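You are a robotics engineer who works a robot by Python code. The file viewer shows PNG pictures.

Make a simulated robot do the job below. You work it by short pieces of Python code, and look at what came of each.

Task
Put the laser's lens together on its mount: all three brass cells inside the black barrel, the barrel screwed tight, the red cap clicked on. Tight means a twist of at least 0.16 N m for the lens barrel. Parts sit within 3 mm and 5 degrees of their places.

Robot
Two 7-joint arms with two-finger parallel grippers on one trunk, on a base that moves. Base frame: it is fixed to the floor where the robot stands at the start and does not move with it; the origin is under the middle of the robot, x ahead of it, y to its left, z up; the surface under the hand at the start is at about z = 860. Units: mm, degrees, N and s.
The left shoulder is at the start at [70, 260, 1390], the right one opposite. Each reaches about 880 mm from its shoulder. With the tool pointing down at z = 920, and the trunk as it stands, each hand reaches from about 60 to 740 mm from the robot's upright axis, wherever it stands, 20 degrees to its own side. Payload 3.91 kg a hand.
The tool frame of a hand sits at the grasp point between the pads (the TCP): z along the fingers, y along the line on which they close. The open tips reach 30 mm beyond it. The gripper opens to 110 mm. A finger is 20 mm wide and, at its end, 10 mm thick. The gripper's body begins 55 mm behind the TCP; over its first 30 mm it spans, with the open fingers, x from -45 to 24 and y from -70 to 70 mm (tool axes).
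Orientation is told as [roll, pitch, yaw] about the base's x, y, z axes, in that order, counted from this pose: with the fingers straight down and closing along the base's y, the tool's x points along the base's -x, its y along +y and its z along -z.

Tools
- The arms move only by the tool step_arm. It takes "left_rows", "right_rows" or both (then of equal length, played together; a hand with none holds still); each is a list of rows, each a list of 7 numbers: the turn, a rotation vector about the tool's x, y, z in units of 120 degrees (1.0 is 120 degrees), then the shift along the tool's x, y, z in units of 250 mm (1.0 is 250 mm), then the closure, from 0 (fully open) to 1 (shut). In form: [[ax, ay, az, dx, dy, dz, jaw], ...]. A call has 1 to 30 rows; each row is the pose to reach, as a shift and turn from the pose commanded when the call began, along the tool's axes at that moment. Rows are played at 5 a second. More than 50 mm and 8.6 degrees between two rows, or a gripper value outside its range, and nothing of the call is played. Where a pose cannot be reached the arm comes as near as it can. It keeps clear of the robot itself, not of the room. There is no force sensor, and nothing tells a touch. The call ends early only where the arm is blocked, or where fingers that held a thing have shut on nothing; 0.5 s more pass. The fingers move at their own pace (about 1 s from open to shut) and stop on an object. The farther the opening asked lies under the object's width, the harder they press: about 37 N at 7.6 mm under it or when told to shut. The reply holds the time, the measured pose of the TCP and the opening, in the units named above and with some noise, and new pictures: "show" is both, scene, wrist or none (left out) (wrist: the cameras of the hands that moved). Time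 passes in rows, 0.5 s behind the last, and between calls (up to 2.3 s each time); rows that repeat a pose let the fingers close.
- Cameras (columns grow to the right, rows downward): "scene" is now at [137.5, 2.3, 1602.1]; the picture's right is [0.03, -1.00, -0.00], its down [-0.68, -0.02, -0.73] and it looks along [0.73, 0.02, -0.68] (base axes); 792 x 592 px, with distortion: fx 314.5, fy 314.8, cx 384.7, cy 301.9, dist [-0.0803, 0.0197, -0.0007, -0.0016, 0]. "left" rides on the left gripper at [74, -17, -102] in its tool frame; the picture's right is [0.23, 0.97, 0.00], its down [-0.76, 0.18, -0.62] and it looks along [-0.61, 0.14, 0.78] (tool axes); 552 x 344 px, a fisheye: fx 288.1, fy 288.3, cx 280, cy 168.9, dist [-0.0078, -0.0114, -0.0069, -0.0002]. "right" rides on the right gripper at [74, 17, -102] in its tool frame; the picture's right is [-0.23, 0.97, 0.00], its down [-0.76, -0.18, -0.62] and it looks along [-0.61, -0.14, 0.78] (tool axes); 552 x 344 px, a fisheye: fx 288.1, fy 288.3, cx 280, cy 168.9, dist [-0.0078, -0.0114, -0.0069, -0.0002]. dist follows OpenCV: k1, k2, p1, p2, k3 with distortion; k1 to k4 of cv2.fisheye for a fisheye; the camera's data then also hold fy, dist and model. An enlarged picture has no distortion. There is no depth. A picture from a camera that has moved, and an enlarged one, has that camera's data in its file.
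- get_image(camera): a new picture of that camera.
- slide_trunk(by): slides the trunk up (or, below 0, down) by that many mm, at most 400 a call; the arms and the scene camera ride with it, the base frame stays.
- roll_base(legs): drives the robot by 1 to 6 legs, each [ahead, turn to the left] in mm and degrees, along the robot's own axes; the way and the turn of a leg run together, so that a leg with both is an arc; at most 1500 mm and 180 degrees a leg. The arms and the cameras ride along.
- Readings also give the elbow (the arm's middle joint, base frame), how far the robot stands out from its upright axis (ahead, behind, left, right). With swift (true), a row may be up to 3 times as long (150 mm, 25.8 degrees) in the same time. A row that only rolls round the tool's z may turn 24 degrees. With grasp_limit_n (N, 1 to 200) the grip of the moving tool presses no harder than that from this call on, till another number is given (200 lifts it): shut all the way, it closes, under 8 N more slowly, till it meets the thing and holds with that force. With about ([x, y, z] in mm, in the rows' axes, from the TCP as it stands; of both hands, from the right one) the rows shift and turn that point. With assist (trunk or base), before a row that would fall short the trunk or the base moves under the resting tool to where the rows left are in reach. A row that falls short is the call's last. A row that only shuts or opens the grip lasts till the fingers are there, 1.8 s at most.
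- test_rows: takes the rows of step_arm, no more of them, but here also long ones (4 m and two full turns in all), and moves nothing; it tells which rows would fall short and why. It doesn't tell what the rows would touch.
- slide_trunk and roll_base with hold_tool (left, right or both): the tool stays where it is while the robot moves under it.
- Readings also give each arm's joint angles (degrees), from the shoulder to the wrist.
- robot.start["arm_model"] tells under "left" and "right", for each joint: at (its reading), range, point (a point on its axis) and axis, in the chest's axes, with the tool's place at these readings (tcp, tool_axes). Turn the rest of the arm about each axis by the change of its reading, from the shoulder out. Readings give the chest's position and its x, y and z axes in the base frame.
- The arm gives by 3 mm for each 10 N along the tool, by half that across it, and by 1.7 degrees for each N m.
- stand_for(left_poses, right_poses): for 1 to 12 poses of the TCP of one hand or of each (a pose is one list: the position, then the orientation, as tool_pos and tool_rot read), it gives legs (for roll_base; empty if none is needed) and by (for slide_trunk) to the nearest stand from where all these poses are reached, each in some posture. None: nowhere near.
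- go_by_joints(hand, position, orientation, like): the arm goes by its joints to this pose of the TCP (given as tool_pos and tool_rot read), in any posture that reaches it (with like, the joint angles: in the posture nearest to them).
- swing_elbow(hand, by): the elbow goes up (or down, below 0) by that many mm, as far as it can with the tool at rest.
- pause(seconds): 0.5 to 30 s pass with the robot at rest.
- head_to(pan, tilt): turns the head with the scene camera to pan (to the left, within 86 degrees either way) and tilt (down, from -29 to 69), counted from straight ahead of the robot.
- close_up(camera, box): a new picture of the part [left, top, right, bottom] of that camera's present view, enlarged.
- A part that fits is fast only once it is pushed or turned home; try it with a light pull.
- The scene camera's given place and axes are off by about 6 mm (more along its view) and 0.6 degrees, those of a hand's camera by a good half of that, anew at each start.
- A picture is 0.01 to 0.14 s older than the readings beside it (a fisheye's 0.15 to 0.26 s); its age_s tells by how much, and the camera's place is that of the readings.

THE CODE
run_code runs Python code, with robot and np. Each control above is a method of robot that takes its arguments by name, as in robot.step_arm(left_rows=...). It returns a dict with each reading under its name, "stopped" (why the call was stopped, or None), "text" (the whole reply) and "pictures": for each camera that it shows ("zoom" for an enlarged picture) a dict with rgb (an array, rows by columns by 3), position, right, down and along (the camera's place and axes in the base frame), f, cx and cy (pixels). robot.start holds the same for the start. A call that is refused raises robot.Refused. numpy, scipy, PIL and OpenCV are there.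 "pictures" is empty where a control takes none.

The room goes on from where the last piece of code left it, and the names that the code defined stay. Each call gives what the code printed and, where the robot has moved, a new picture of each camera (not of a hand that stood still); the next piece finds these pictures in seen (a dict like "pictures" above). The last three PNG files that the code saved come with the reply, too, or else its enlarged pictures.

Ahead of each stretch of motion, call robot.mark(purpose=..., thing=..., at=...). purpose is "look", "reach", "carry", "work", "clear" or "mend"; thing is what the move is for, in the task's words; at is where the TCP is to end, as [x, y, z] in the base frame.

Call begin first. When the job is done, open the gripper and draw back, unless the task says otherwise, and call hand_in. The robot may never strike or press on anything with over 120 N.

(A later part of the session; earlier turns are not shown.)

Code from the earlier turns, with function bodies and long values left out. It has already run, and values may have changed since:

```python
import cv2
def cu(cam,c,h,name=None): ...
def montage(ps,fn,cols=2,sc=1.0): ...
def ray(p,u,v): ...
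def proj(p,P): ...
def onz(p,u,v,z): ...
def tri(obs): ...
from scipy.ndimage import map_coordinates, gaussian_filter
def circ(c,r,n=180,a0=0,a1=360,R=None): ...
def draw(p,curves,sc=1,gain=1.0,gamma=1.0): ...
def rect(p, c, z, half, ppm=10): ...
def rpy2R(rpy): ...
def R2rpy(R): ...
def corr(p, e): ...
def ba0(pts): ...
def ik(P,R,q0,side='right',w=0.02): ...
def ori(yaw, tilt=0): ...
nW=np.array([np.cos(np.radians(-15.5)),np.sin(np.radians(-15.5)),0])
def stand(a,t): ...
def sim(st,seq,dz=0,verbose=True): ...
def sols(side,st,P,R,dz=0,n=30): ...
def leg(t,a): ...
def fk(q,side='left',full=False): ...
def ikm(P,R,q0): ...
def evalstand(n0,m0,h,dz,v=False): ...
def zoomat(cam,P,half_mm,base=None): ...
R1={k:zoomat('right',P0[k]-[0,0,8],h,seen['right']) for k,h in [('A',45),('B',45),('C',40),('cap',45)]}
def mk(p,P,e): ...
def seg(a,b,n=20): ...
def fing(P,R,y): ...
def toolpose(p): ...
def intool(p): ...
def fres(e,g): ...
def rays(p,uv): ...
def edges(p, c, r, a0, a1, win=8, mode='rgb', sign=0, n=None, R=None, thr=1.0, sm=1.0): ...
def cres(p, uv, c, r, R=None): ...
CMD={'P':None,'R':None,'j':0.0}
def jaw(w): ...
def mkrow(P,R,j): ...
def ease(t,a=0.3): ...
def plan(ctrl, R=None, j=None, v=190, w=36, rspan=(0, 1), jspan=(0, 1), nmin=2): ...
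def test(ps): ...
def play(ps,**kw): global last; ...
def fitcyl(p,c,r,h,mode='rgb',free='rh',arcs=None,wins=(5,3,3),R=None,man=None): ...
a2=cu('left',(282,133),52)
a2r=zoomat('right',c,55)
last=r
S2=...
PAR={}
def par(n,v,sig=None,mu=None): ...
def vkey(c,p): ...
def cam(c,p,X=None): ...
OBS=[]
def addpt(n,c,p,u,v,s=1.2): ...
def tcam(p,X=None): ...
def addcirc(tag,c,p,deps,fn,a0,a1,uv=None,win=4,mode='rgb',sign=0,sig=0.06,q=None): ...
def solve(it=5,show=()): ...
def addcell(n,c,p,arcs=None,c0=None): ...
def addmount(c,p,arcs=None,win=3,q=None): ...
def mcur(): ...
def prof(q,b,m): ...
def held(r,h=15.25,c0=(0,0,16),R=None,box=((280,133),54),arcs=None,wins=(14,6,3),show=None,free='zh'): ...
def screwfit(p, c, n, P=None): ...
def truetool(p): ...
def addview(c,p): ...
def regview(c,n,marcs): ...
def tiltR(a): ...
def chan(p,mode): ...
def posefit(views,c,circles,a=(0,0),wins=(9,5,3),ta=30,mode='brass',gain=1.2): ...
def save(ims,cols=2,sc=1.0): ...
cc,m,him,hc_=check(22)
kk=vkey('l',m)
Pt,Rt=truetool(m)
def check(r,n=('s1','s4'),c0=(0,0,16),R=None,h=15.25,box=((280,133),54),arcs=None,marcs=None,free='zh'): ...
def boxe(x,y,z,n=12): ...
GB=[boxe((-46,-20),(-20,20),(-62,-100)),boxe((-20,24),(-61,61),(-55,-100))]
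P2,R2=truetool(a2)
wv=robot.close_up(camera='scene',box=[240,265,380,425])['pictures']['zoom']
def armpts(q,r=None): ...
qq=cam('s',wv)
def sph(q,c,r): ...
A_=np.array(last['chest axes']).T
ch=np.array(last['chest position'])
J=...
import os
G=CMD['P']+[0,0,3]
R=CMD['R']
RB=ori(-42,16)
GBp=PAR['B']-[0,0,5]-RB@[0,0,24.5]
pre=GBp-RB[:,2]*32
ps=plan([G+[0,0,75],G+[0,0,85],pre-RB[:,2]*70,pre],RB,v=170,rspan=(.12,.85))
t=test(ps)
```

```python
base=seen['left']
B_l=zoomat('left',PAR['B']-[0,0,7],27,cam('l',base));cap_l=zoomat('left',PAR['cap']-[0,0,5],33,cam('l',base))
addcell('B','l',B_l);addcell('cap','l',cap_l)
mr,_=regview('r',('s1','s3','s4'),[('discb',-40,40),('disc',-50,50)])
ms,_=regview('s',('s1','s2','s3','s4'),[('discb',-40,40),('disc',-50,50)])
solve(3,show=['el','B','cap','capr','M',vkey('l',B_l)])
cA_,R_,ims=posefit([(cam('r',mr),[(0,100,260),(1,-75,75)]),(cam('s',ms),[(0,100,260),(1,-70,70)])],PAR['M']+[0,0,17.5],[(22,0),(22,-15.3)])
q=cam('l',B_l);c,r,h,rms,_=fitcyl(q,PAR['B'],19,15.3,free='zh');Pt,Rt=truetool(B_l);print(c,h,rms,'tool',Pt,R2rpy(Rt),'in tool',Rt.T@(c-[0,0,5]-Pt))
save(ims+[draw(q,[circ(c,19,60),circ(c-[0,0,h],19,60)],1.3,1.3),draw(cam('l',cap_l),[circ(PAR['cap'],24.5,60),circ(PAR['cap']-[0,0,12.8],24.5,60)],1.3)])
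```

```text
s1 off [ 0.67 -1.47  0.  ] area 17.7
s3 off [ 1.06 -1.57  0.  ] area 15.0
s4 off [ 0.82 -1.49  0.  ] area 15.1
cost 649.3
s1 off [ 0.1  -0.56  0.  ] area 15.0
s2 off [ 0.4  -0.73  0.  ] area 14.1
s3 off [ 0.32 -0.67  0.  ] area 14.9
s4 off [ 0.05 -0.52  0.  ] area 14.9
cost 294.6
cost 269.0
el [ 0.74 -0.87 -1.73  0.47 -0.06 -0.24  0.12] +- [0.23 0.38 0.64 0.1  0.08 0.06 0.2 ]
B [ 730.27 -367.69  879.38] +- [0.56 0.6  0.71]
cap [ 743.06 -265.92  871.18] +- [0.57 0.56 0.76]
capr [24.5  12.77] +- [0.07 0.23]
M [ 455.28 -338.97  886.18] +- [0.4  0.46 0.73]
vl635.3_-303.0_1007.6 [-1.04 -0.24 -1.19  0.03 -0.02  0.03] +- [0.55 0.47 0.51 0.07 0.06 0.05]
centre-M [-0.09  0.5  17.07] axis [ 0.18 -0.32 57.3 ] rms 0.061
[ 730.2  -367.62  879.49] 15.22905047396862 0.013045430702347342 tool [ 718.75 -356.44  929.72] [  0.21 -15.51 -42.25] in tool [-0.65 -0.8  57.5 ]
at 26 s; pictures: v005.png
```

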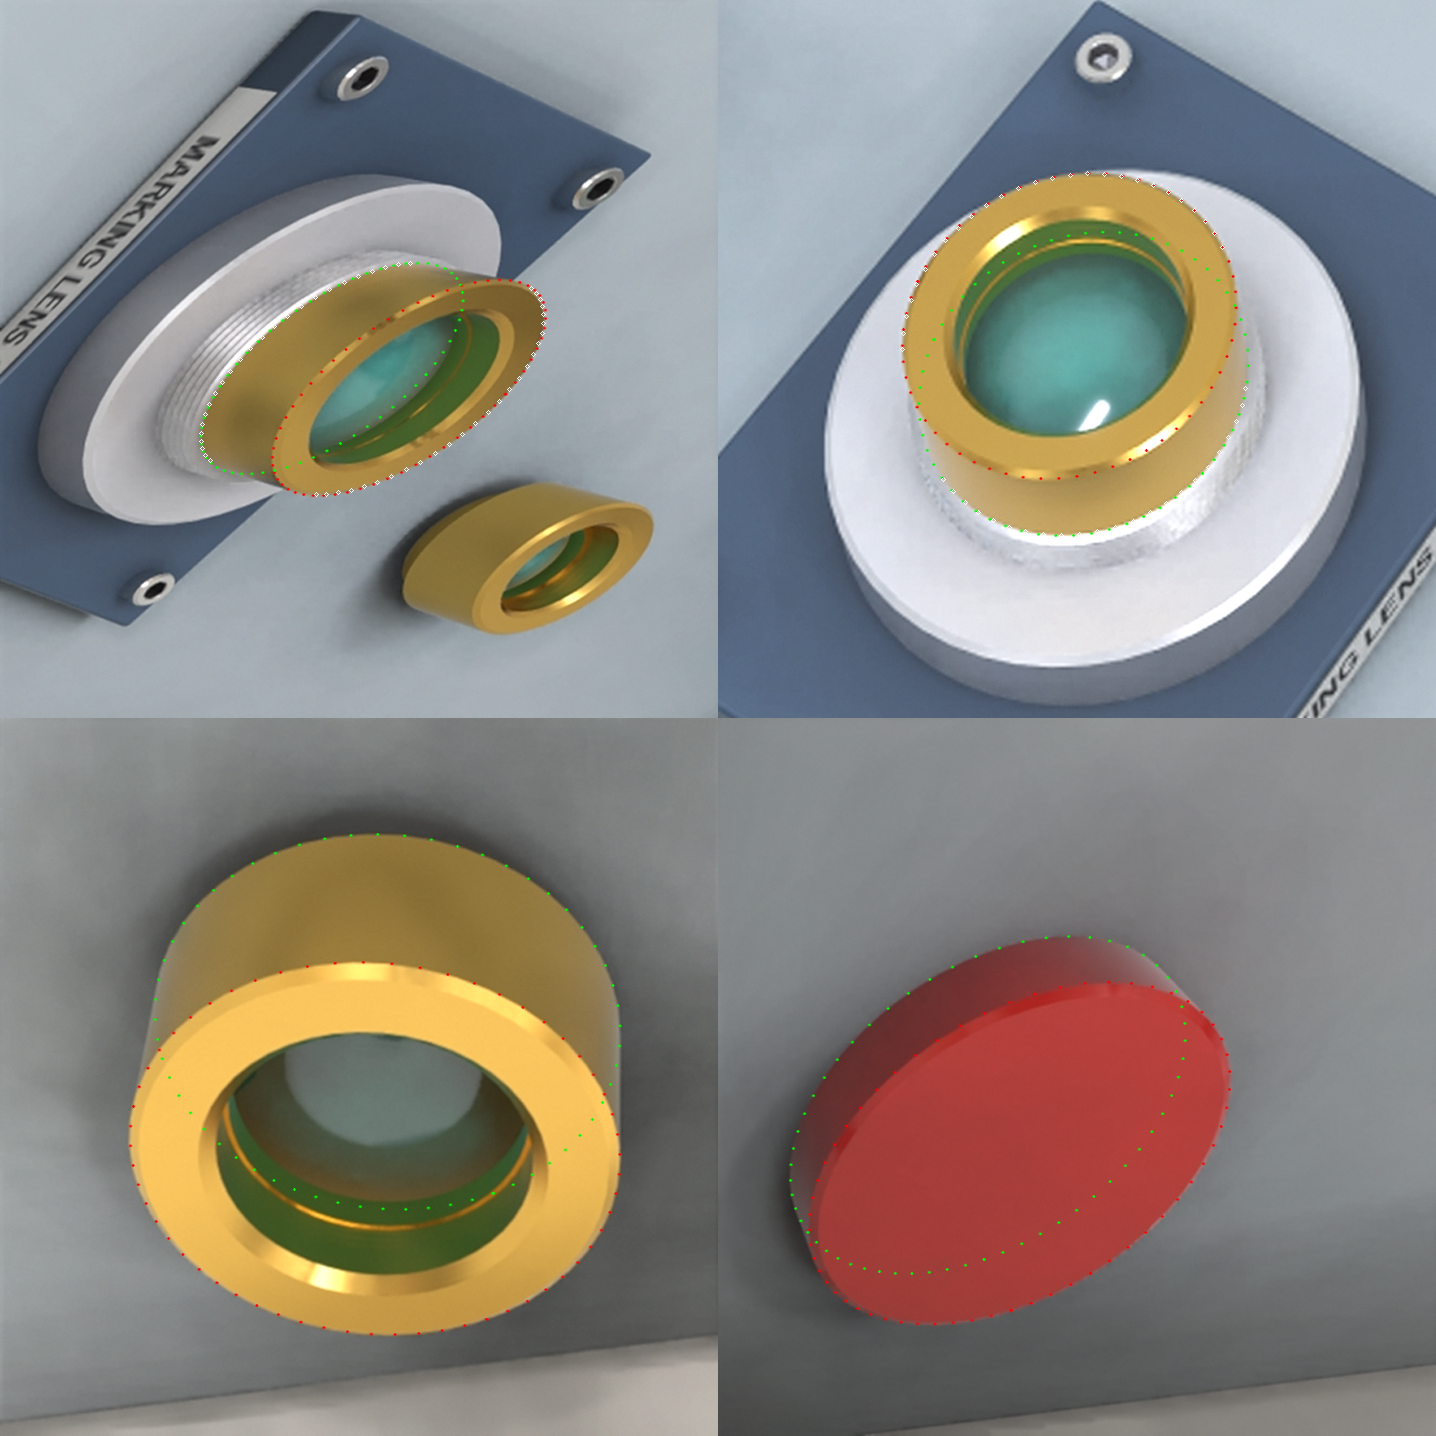

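```python
G=CMD['P']+Rt@[-0.65,-0.8,33.0]
robot.mark(purpose='reach',thing='middle brass cell',at=[float(a) for a in G])
play(plan([G],j=jaw(50),v=70))
RinB=ori(0,15.6).T
hc_,hp,him=held(19,15.25,RinB@[0,0,5]+[0,0,24.5],RinB,box=((280,128),50),wins=(20,8,3))
print('mid contact in tool',hc_-RinB@[0,0,5],'corner above shoulder',(RinB.T@(np.array([10,0,30])-hc_))[2]+15.25)
save([him],1)
```

```text
rows 4 stopped None cmd [ 724.83 -364.39  897.07] [  0. -16. -42.] 
 meas [724.7, -364.4, 897.3] [0.0, -16.1, -42.1] w 49.1 q [73.6, 35.6, -112.1, 64.1, -48.9, -13.5, 154.4] elbow [710.9, -127.3, 1288.8] chest [175.8, 127.6, 1391.1] t 27.2
held [-1.61  0.03 18.12] r 19.00 h 15.34 rms 0.030
mid contact in tool [-0.26  0.03 22.93] corner above shoulder 0.6823659798932269
at 27 s; pictures: scene, left, v006.png
```

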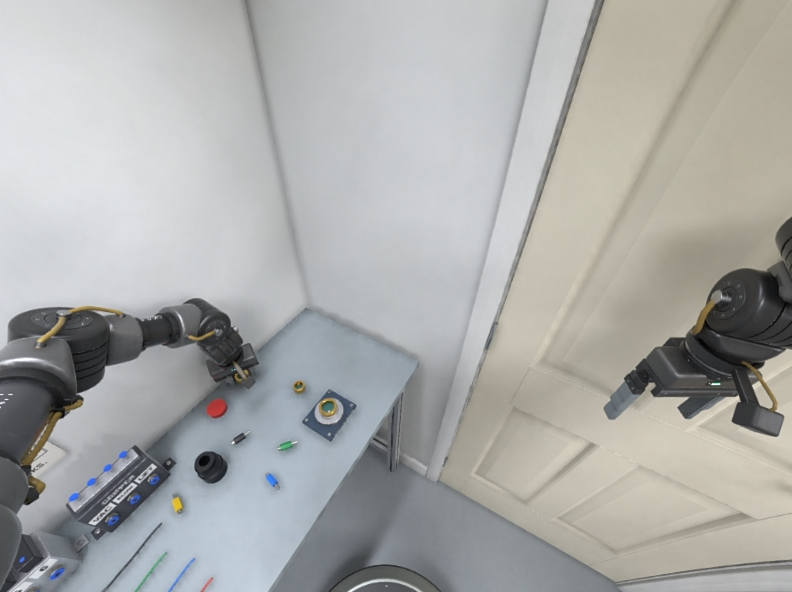

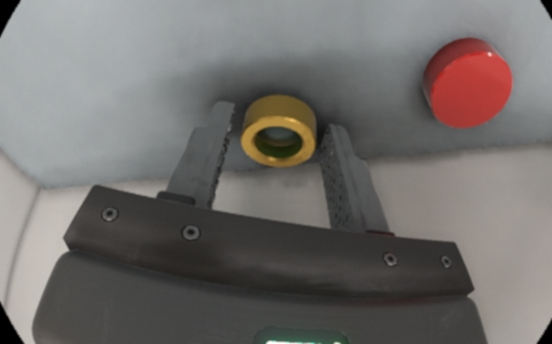

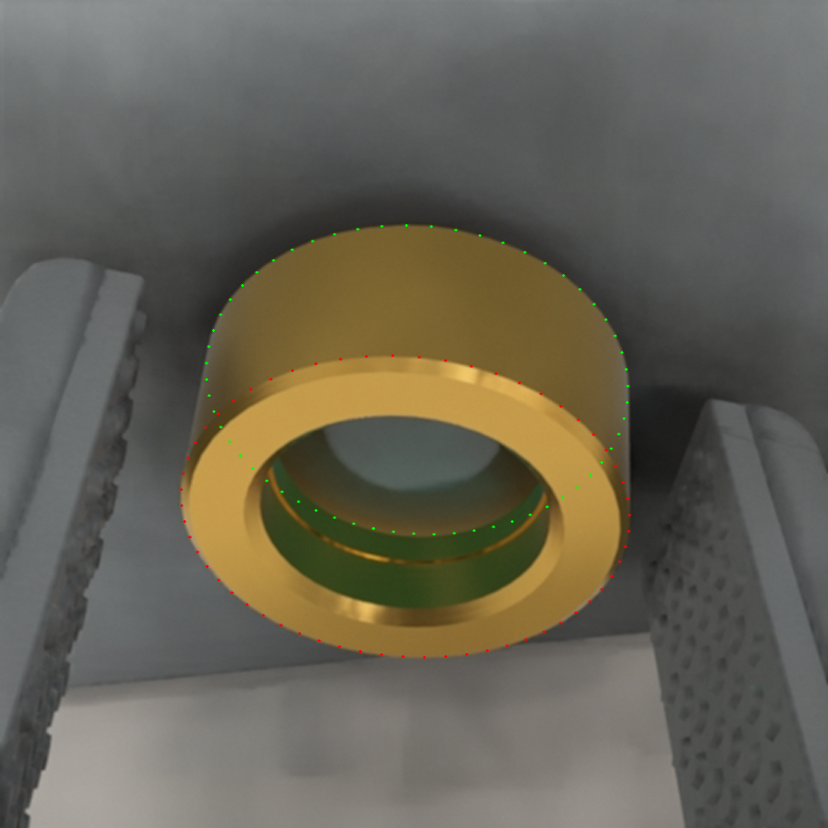

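```python
G=CMD['P']+[0,0,1.0];R=CMD['R']
play([(G,R,jaw(44)),(G,R,1.0)])
hB,hp,him=held(19,15.25,hc_+[0,0,1],RinB,box=((280,128),50),wins=(14,6,3))
Aoff=np.array([-0.09,0.5,17.1])
if 34<last['left_grip_width']<40:
    Rg=ori(-88,16);T=PAR['M']+Aoff+[0,0,16+12]-Rg@hB
    ps=plan([G+[-10,8,75],T+[0,0,50],T],Rg,v=170,rspan=(.12,.9));t=test(ps);print(t,T)
    if 'short' not in t:
        robot.mark(purpose='carry',thing='middle brass cell',at=[float(a) for a in T-[0,0,12]]);play(ps)
```

```text
rows 2 stopped None cmd [ 724.83 -364.39  898.07] [  0. -16. -42.] 
 meas [724.9, -365.0, 899.3] [0.0, -16.1, -42.1] w 37.8 q [73.7, 35.7, -112.0, 64.4, -49.1, -13.6, 154.5] elbow [710.9, -127.3, 1288.8] chest [175.7, 127.4, 1391.1] t 28.3
held [-1.46 -0.03 19.58] r 19.00 h 15.27 rms 0.031
every row is in reach [ 454.98 -331.67  949.7 ]
rows 13 stopped None cmd [ 454.98 -331.67  949.7 ] [  0. -16. -88.] 
 meas [454.4, -332.5, 948.2] [-0.1, -15.8, -87.8] w 37.6 q [79.9, 23.4, -113.9, 100.3, -55.9, -28.0, 150.7] elbow [650.9, -187.1, 1310.8] chest [176.4, 126.1, 1387.9] t 31.4
at 31 s; pictures: scene, left, 176_zoom.png
```

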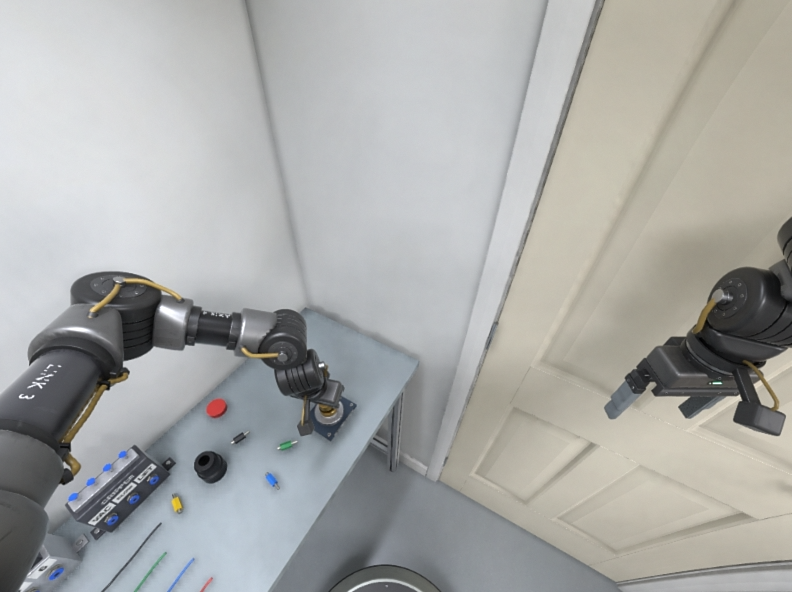

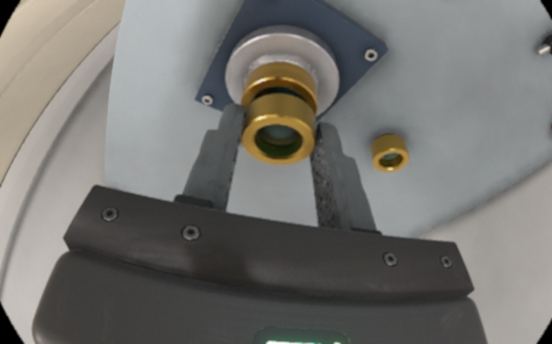

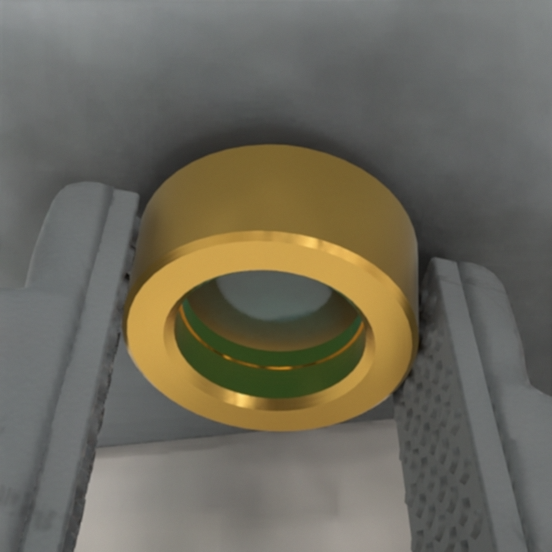

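```python
cc,m,him,hc_=check(19,('s1','s3'),hB,RinB,box=((280,128),50),arcs=[(0,122,238),(1,-40,40)],marcs=[('discb',-50,50),('disc',-70,70)])
C_l2=zoomat('left',PAR['C']-[0,0,7],26,cam('l',seen['left']));addcell('C','l',C_l2)
mr,_=regview('r',('s1','s3','s4'),[('discb',-40,40),('disc',-50,50)]);solve(2,show=['C','M'])
pz=cu('left',(280,113),58);mr=zoomat('right',PAR['M']+[0,0,24],30,cam('r',robot.get_image(camera='right')['pictures']['right']))
cA_,R_,ims=posefit([(cam('l',pz),[(1,-60,60)]),(cam('r',mr),[(1,-75,75),(0,85,110),(0,-110,-85)])],PAR['M']+Aoff,[(22,0),(22,-15.3)],ta=.1)
cB_,R_,ims2=posefit([(cam('l',pz),[(0,122,238),(1,-40,40)]),(cam('r',mr),[(0,85,130),(0,225,275)])],cc,[(19,0),(19,-15.3)],wins=(5,3,3))
print(cB_-cA_)
save(ims+ims2)
```

```text
s1 off [-0.01 -1.25  0.  ] area 15.7
s3 off [-0.56 -1.87  0.  ] area 15.2
cost 353.1
cost 272.9
vl435.2_-233.4_1027.0 [ 0.56 -0.97  0.18  0.02  0.    0.01] +- [0.41 0.42 0.41 0.07 0.06 0.06]
held [-3.38  0.39 22.16] r 19.00 h 16.62 rms 0.029
tool [ 456.23 -331.09  947.92] [ -0.08 -15.72 -88.03] part-mount [ 1.71 -1.32 41.09]
s1 off [ 0.94 -0.95  0.  ] area 15.3
s3 off [ 0.99 -1.01  0.  ] area 15.0
s4 off [ 0.96 -0.98  0.  ] area 15.3
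cost 336.4
cost 284.1
C [ 562.28 -383.37  879.53] +- [0.43 0.51 0.68]
M [ 455.24 -339.12  886.31] +- [0.37 0.45 0.7 ]
centre-M [-0.09  0.47 17.15] axis [-0.05  0.02 57.3 ] rms 0.015
centre-M [ 1.12  1.25 43.1 ] axis [-0.16  0.37 57.3 ] rms 0.049
[ 1.21  0.78 25.95]
at 31 s; pictures: v007.png
```

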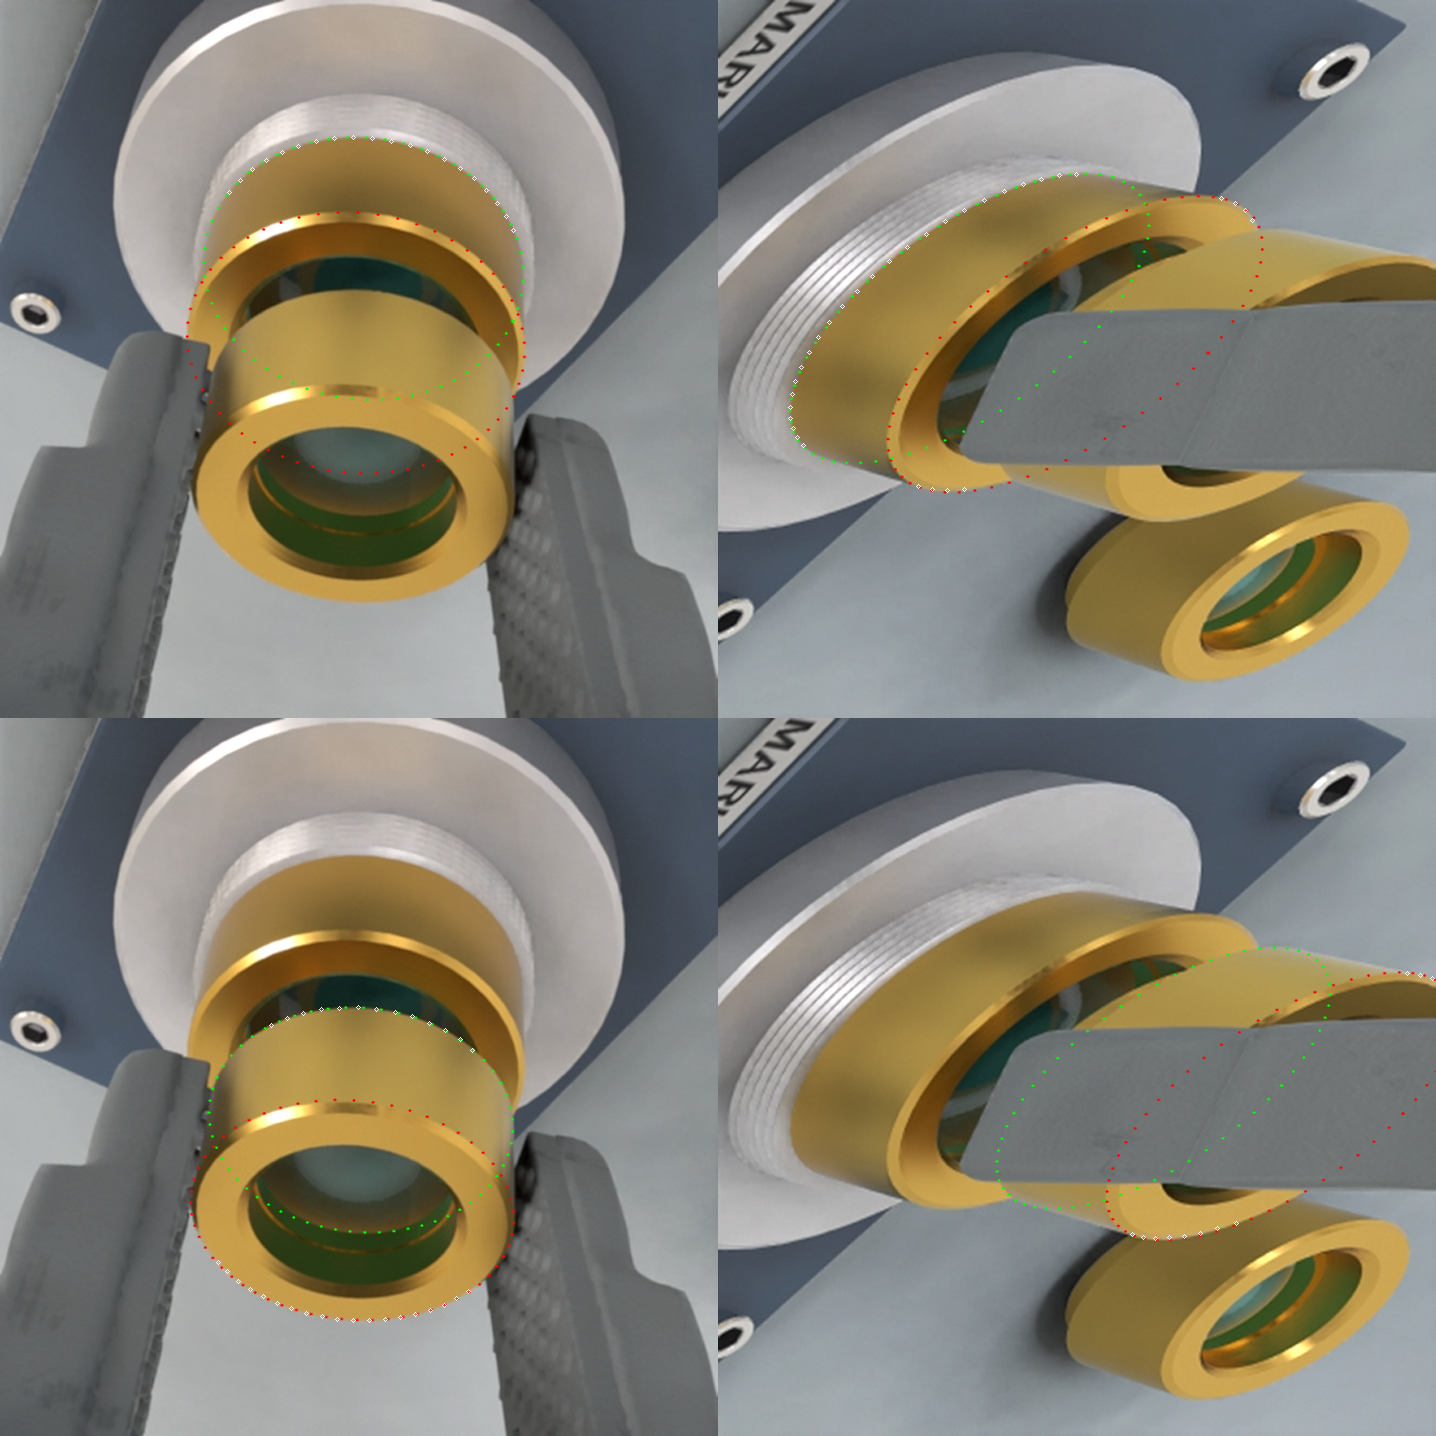

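```python
hp2=cu('left',(280,128),50)
def ed(p):
    g=gaussian_filter(p['rgb'].astype(float),(1,1,0));e=np.sqrt((np.gradient(g,axis=0)**2+np.gradient(g,axis=1)**2).sum(2));return np.clip(e*18,0,255).astype(np.uint8)
d=np.stack([ed(hp),ed(hp2),ed(hp2)],2)
CB=[(19,0),(19,-15.25),(12.6,-0.45),(13.8,0.8)]
def wcam(p,Pt,Rt):
    t=tcam(p);q=dict(t);q['position']=Pt+Rt@t['position']
    for k in('right','down','along'): q[k]=Rt@t[k]
    return q
Pt,Rt=truetool(hp2);out=[]
for p in (hp,hp2):
    c,R_,ims=posefit([(wcam(p,Pt,Rt),[(0,122,238),(1,-40,40),(3,-45,45,'rgb'),(2,100,260,'rgb')])],cB_,CB,wins=(5,3,3));out+=ims
save([cv2.resize(d,None,fx=1.3,fy=1.3)]+out,3)
```

```text
centre-M [ 1.14  1.4  43.41] axis [ 0.24 -1.18 57.29] rms 0.071
centre-M [ 1.12  1.44 43.42] axis [ 0.28 -1.23 57.29] rms 0.071
at 31 s; pictures: none, as the robot has not moved
```

```python
G=CMD['P']+[-1.2,-0.9,0];R=CMD['R']
play([(G-[0,0,d],R,1.0) for d in (2,4.5,7.5,10,11.5,12.5)])
def stackcheck(hin,r,screws,zmid,marcs=[('discb',-50,50),('disc',-65,65)],box=((280,128),50),ref=None):
    m,_=regview('l',screws,marcs);mr,_=regview('r',('s1','s3','s4'),[('discb',-40,40),('disc',-50,50)]);solve(2)
    p=cu('left',*box);Pt,Rt=truetool(p);c=Pt+Rt@hin;print('by grip',c-PAR['M'],R2rpy(Rt))
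    mr=zoomat('right',PAR['M']+[0,0,zmid],32,cam('r',robot.get_image(camera='right')['pictures']['right']))
    cv=[circ(c,r,60),circ(c-[0,0,15.25],r,60)]
    ims=[draw(cam('l',p),cv,1.3,1.2),draw(cam('r',mr),cv,1.3,1.2)]
    if ref is not None: ims.append(cv2.resize(np.stack([ed(ref),ed(p),ed(p)],2),None,fx=1.3,fy=1.3))
    save(ims,len(ims),0.85);return c,p,mr
c,p,mr=stackcheck(hB,19,('s1','s3'),22,ref=hp)
```

```text
rows 6 stopped None cmd [ 453.78 -332.57  937.2 ] [  0. -16. -88.] 
 meas [453.9, -333.1, 937.9] [0.0, -15.9, -87.8] w 37.6 q [78.7, 23.0, -114.0, 98.7, -54.9, -28.4, 149.4] elbow [650.3, -186.5, 1305.7] chest [176.0, 125.9, 1387.9] t 32.8
s1 off [-0.36  0.71  0.  ] area 15.6
s3 off [-0.74  0.37  0.  ] area 15.2
cost 327.2
s1 off [ 0.57 -0.91  0.  ] area 15.4
s3 off [ 0.52 -0.96  0.  ] area 15.1
s4 off [ 0.55 -0.95  0.  ] area 15.5
cost 324.8
cost 288.1
by grip [-0.24  0.08 33.76] [ -0.11 -15.71 -88.01]
at 33 s; pictures: scene, left, v009.png
```

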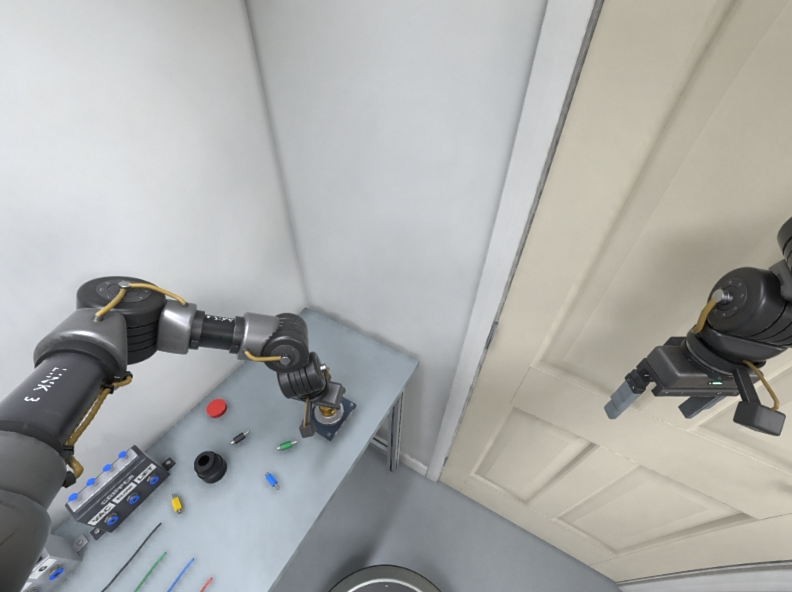

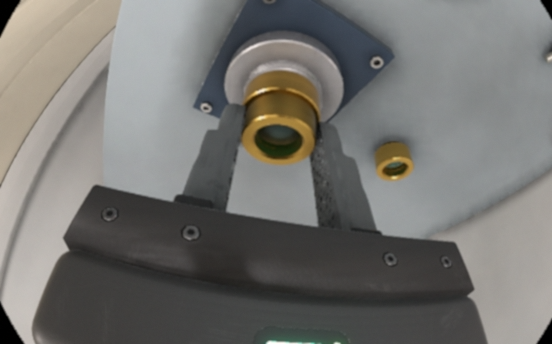

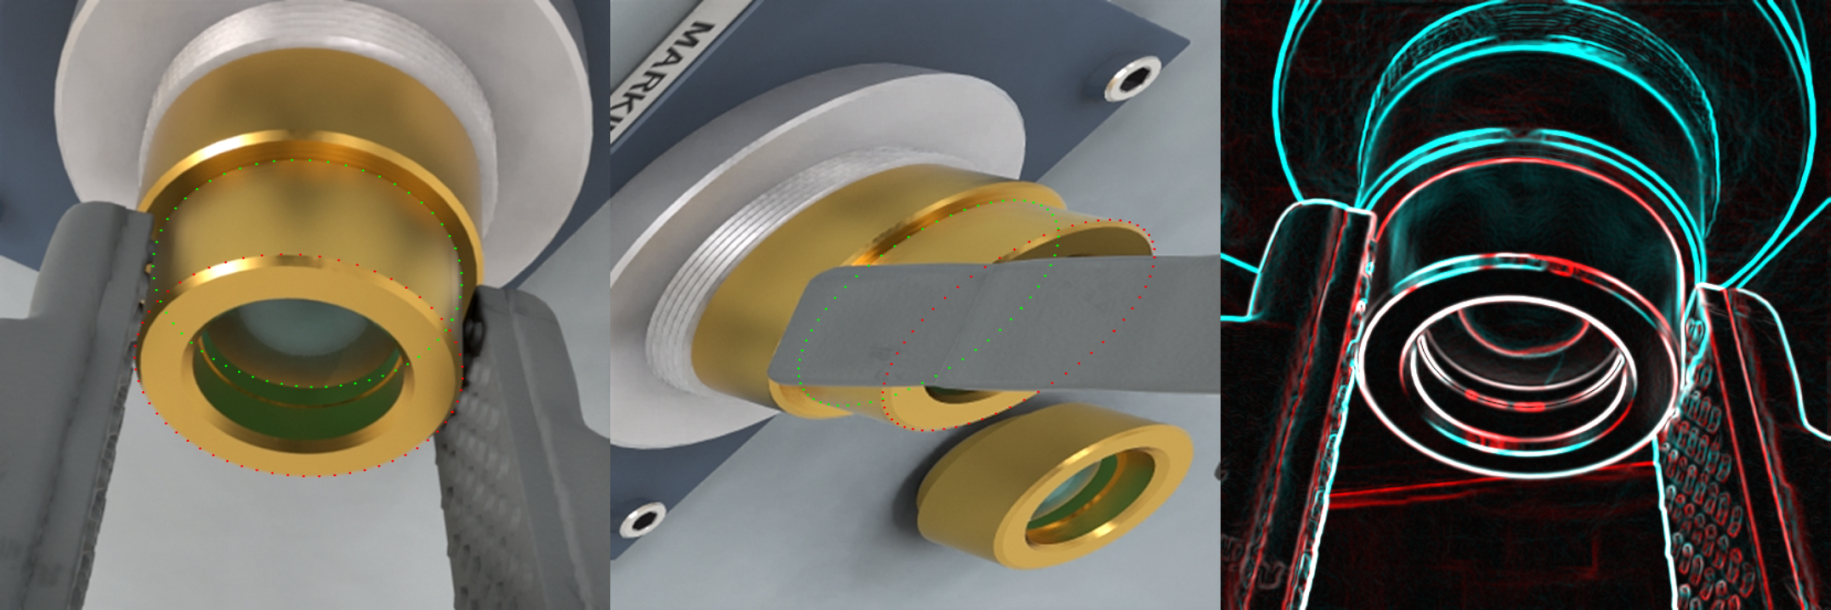

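```python
robot.mark(purpose='clear',thing='middle brass cell',at=[454,-332,970])
G=CMD['P']+[0,0,2];R=CMD['R']
play([(G,R,1.0),(G,R,jaw(54))])
RC=ori(-88);GC=PAR['C']+[0,0,17.8];pre=GC+[0,0,24]
ps=plan([G+[0,0,50],pre+[-20,8,65],pre+[0,0,30],pre],RC,v=130,rspan=(.15,.85))
for p in ps: print(p[0]-G)
t=test(ps);print(t)
if 'short' not in t and last['left_grip_width']>48:
    robot.mark(purpose='reach',thing='small brass cell',at=[float(a) for a in GC]);play(ps)
```

```text
rows 2 stopped None cmd [ 453.78 -332.57  939.2 ] [  0. -16. -88.] 
 meas [452.8, -332.9, 938.8] [0.0, -15.9, -87.8] w 53.4 q [78.7, 23.0, -114.0, 98.8, -55.0, -28.4, 149.5] elbow [649.2, -187.0, 1304.8] chest [176.0, 126.1, 1387.9] t 33.5
[ 0.41 -0.2   5.43]
[ 6.86 -3.3  19.9 ]
[ 25.47 -12.21  31.99]
[ 47.38 -22.62  35.08]
[ 69.29 -32.91  31.41]
[ 89.37 -42.21  21.04]
[103.95 -48.79   3.19]
[108.18 -50.61 -12.42]
[108.44 -50.71 -17.86]
every row is in reach
rows 9 stopped None cmd [ 562.21 -383.29  921.33] [  0.   0. -88.] 
 meas [561.0, -383.9, 921.8] [-0.1, 0.0, -88.1] w 53.4 q [79.6, 20.4, -116.8, 65.0, -58.4, 3.3, 125.6] elbow [633.2, -194.6, 1311.3] chest [176.0, 126.0, 1388.3] t 35.8
at 36 s; pictures: scene, left
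```

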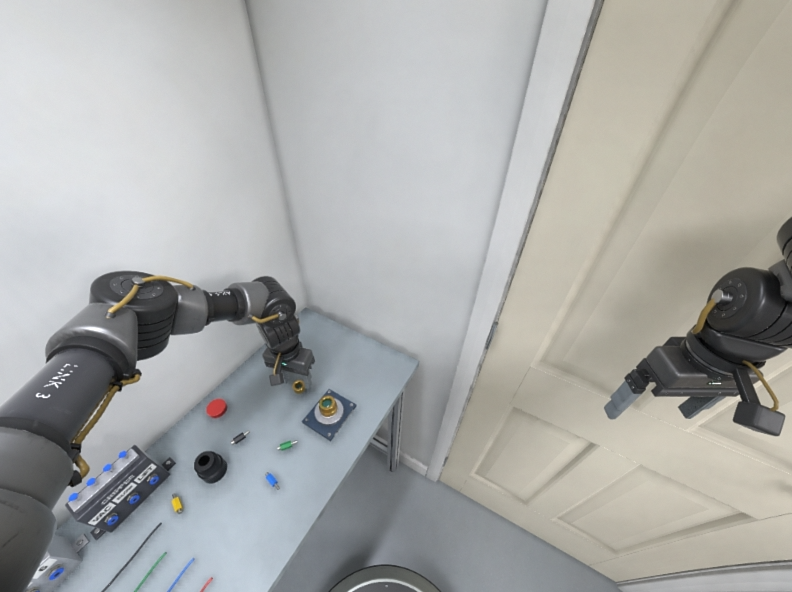

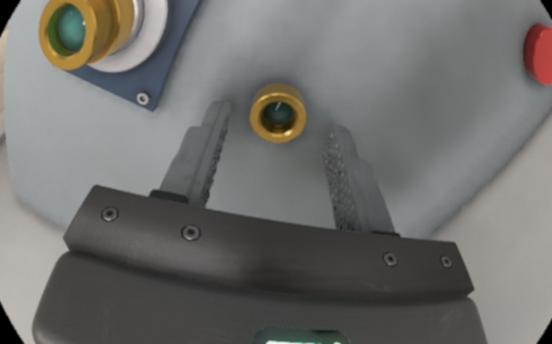

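```python
base=seen['left']
C_l3=zoomat('left',PAR['C']-[0,0,7],24,cam('l',base));addcell('C','l',C_l3)
_=regview('l',('s2',),None)
mr,_=regview('r',('s1','s3','s4'),[('discb',-40,40),('disc',-50,50)])
ms,_=regview('s',('s1','s3','s4'),[('discb',-40,40),('disc',-50,50)])
solve(3,show=['el','C','M',vkey('l',C_l3)])
def zz(c,P,h):
    nm={'l':'left','r':'right','s':'scene'}[c];return zoomat(nm,P,h,cam(c,robot.get_image(camera=nm)['pictures'][nm]))
mr=zz('r',PAR['M']+[0,0,22],34);ms=zz('s',PAR['M']+[0,0,20],36);ml=zz('l',PAR['M']+[0,0,26],32)
cB_,R_,ims=posefit([(cam('r',mr),[(0,95,265)]),(cam('s',ms),[(0,115,245),(3,-45,45,'rgb')]),(cam('l',ml),[(0,100,260)])],PAR['M']+[0,0,33.2],CB,wins=(7,4,3))
q=cam('l',C_l3);c,r,h,rms,_=fitcyl(q,PAR['C'],16,15.3,free='z');Pt,Rt=truetool(C_l3);dC=Rt.T@(c-Pt);print(c,h,rms,'tool',Pt,R2rpy(Rt),'in tool',dC,Rt.T@(PAR['C']-Pt))
save(ims+[draw(q,[circ(c,16,60),circ(c-[0,0,h],16,60)],1.3,1.3)])
```

```text
s2 off [-0.07 -0.54  0.  ] area 15.3
cost 349.2
s1 off [ 0.26 -1.01  0.  ] area 15.2
s3 off [ 0.19 -0.97  0.  ] area 15.0
s4 off [ 0.32 -1.03  0.  ] area 15.3
cost 349.3
s1 off [ 0.01 -0.19  0.  ] area 16.1
s3 off [ 0.16 -0.3   0.  ] area 14.8
s4 off [-0.04 -0.2   0.  ] area 15.1
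cost 306.6
cost 304.0
el [ 0.65 -0.88 -1.6   0.47 -0.03 -0.23  0.07] +- [0.2  0.35 0.6  0.08 0.07 0.05 0.18]
C [ 562.29 -383.3   879.48] +- [0.38 0.47 0.65]
M [ 455.17 -339.03  886.45] +- [0.33 0.41 0.67]
vl543.3_-310.1_1024.6 [-0.18 -0.3  -0.03 -0.    0.    0.05] +- [0.4  0.38 0.41 0.07 0.07 0.06]
centre-M [-0.41 -0.08 33.34] axis [ 0.44 -0.61 57.3 ] rms 0.064
[ 562.35 -383.44  879.14] 15.3 0.028566859490246514 tool [ 562.75 -382.9   922.13] [ -0.     0.24 -88.2 ] in tool [-0.7  -0.41 42.98] [-0.56 -0.48 42.64]
at 36 s; pictures: v010.png
```

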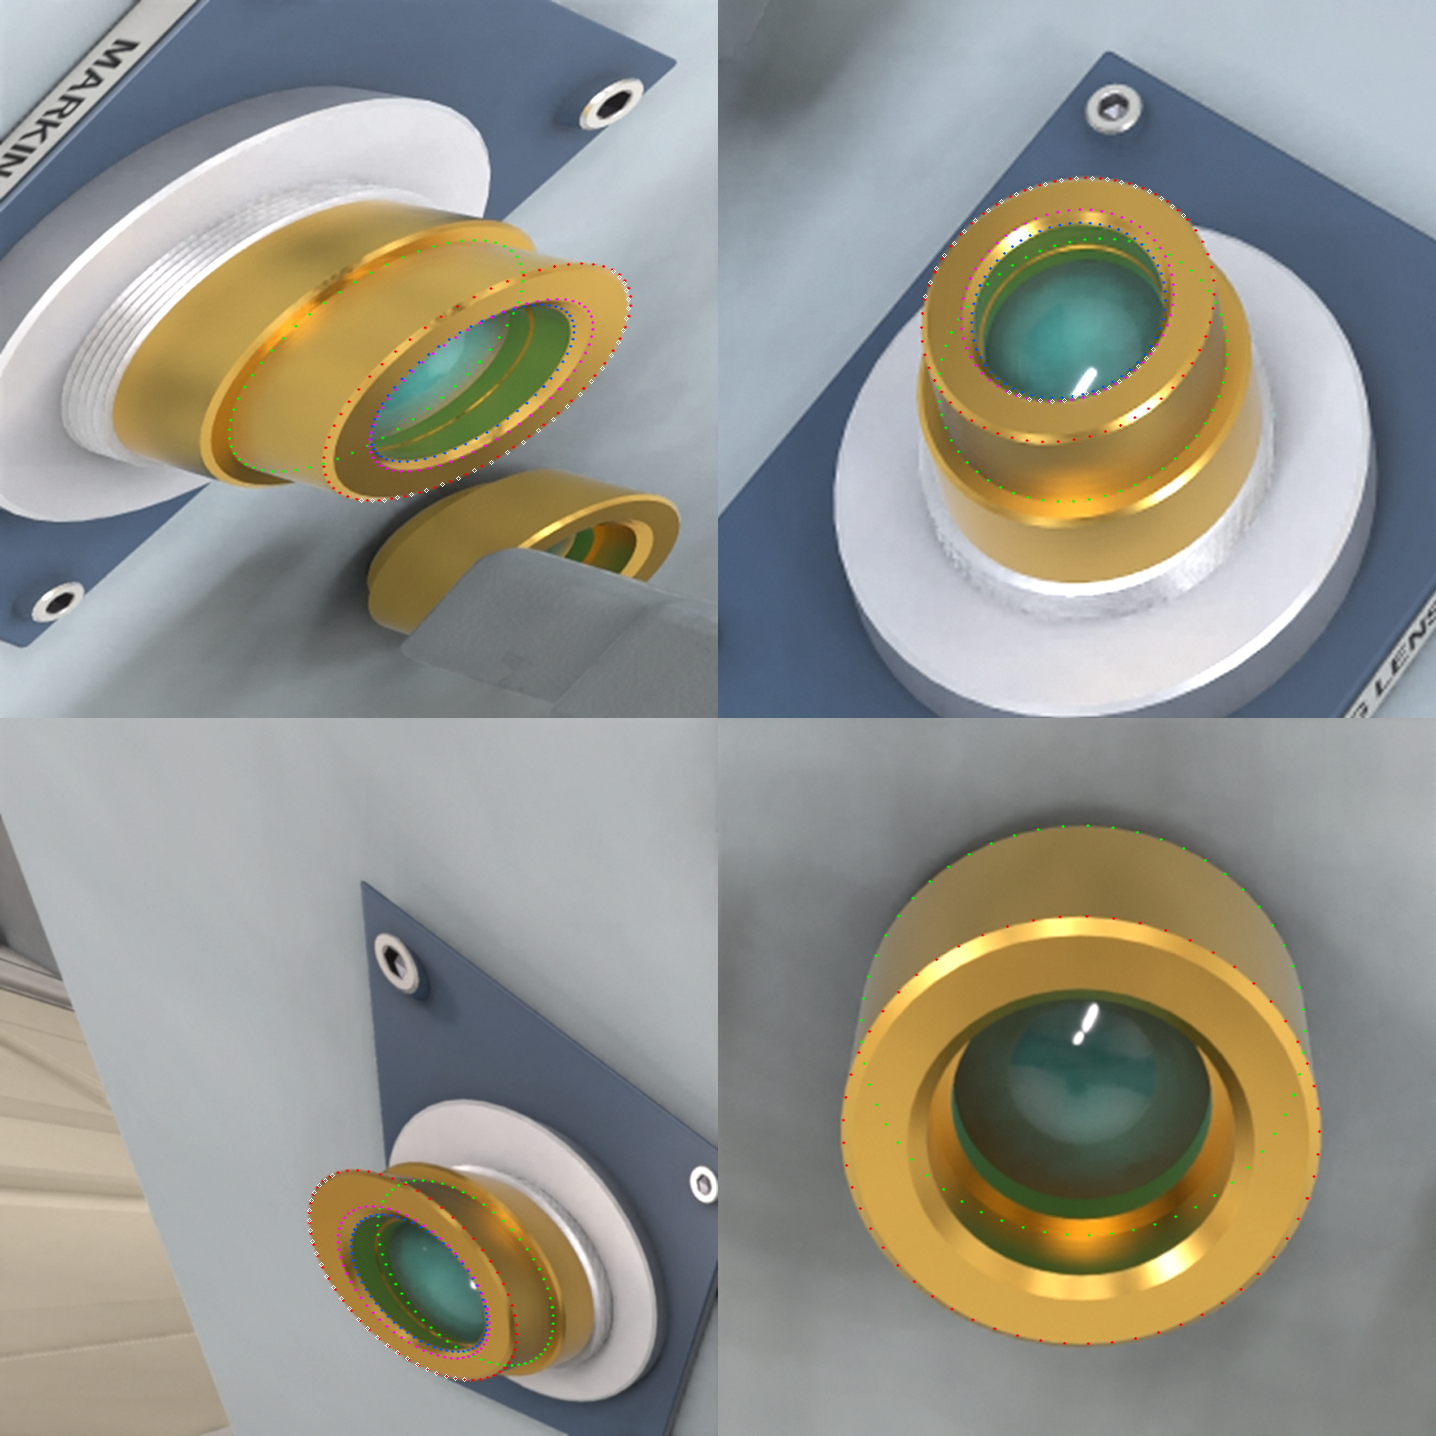

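```python
Boff=cB_-PAR['M']
G=CMD['P']+Rt@[-0.6,-0.45,24.6];R=CMD['R']
ps=plan([G],j=jaw(42),v=65)+[(G,R,1.0)]
play(ps)
hC,hp,him=held(16,15.25,(0,0,18),None,box=((280,131),44),wins=(20,8,3),free='z')
if 28<last['left_grip_width']<34 and 14<hC[2]<22:
    Rg=ori(-95);T=PAR['M']+Boff+[0,0,16+12]-Rg@hC
    ps=plan([G+[0,0,85],T+[15,-6,35],T],Rg,v=150);t=test(ps);print(t,T)
    for p in ps: print(p[0]-T)
    if 'short' not in t:
        robot.mark(purpose='carry',thing='small brass cell',at=[float(a) for a in T-[0,0,12]]);play(ps)
```

```text
rows 4 stopped None cmd [ 561.78 -383.8   896.73] [  0.   0. -88.] 
 meas [560.9, -384.9, 895.7] [-0.1, 0.1, -88.0] w 31.5 q [76.6, 18.6, -117.2, 60.0, -56.5, 3.7, 123.4] elbow [625.0, -196.1, 1289.5] chest [176.0, 126.1, 1388.3] t 37.8
held [ 0.56  0.03 16.33] r 16.00 h 15.25 rms 0.027
every row is in reach [ 454.68 -339.66  964.13]
[106.87 -44.04 -60.26]
[103.29 -42.56 -39.26]
[ 91.1  -37.52 -14.13]
[ 71.46 -29.39   4.69]
[ 47.09 -19.33  15.26]
[20.9  -8.54 15.74]
[ 3.65 -1.47  5.92]
[0. 0. 0.]
rows 8 stopped None cmd [ 454.68 -339.66  964.13] [  0.   0. -95.] 
 meas [454.9, -341.9, 964.6] [0.2, 0.0, -94.8] w 31.3 q [83.2, 17.3, -113.2, 86.7, -64.7, -5.2, 140.7] elbow [615.9, -211.4, 1329.8] chest [176.4, 128.3, 1389.7] t 39.9
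at 40 s; pictures: scene, left, 234_zoom.png
```

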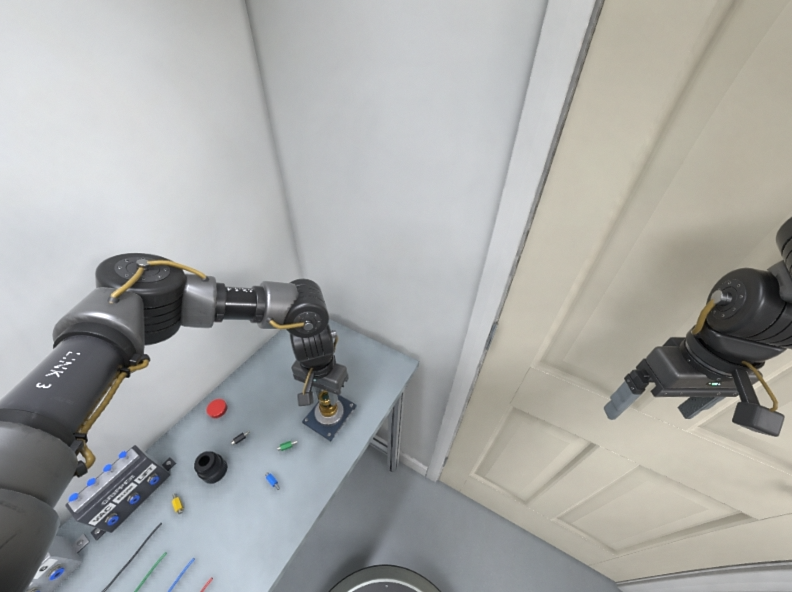

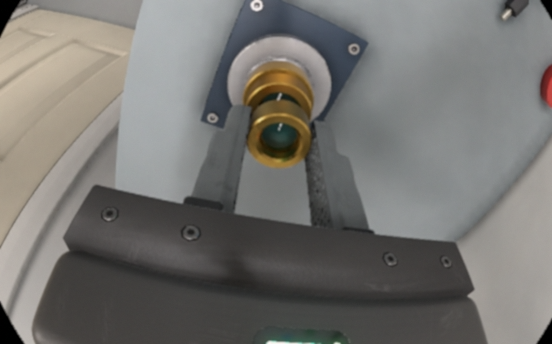

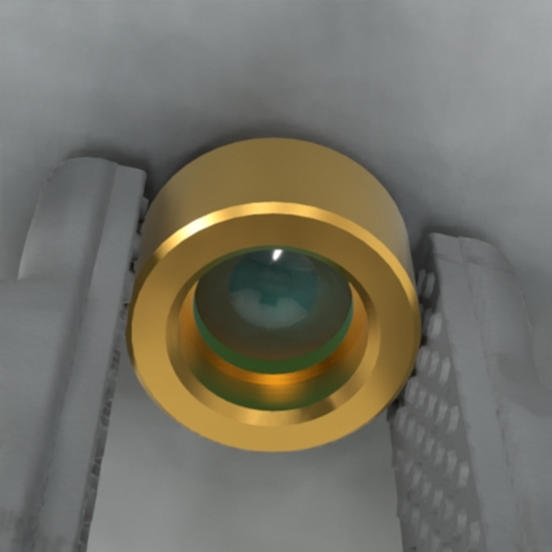

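```python
c,p,mr=stackcheck(hC,16,('s1','s3','s4'),42,box=((280,131),44),ref=hp)
ms,_=regview('s',('s1','s3','s4'),[('discb',-40,40),('disc',-50,50)]);solve(2,show=[vkey('l',p)])
ms=zz('s',PAR['M']+[0,0,40],34);pz=cu('left',(280,113),58)
cB2,R_,ims=posefit([(cam('l',pz),[(0,-60,60,'rgb')]),(cam('r',mr),[(0,80,100),(0,-105,-85)])],PAR['M']+Boff,CB,ta=.1,wins=(3,2))
cC_,R_,ims2=posefit([(cam('l',p),[(0,122,238),(1,-30,30)]),(cam('r',mr),[(0,85,120),(0,245,275)])],c,[(16,0),(16,-15.25)],wins=(5,3,3),ta=.5)
print(cC_-cB2,c-PAR['M']-Boff,p['age_s'],ms['age_s'])
save(ims+ims2[1:]+[draw(cam('s',ms),[circ(cC_,16,60),circ(cC_-[0,0,15.25],16,60),circ(cB2,19,60)],1.3)[23:-23,156:-156]])
```

```text
s1 off [-0.53  0.17  0.  ] area 15.3
s3 off [-0.27  0.29  0.  ] area 15.0
s4 off [-0.43  0.19  0.  ] area 15.1
cost 343.5
s1 off [ 0.98 -0.56  0.  ] area 15.5
s3 off [ 1.04 -0.57  0.  ] area 15.1
s4 off [ 1.01 -0.56  0.  ] area 15.2
cost 335.1
cost 307.0
by grip [ 0.4  -2.01 60.33] [  0.19   0.24 -94.86]
s1 off [ 0.15 -0.21  0.  ] area 15.1
s3 off [ 0.17 -0.27  0.  ] area 14.6
s4 off [ 0.03 -0.13  0.  ] area 14.6
cost 311.1
cost 308.4
vl443.6_-266.7_1065.1 [ 0.35  0.3  -0.09 -0.   -0.    0.01] +- [0.37 0.38 0.35 0.07 0.06 0.05]
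centre-M [-0.36 -0.07 33.18] axis [ 0.   -0.02 57.3 ] rms 0.020
centre-M [ 0.39 -1.81 60.44] axis [-0.06  0.61 57.3 ] rms 0.017
[ 0.75 -1.74 27.27] [ 0.81 -1.93 26.99] 0.186 0.044
at 40 s; pictures: v011.png, v012.png
```

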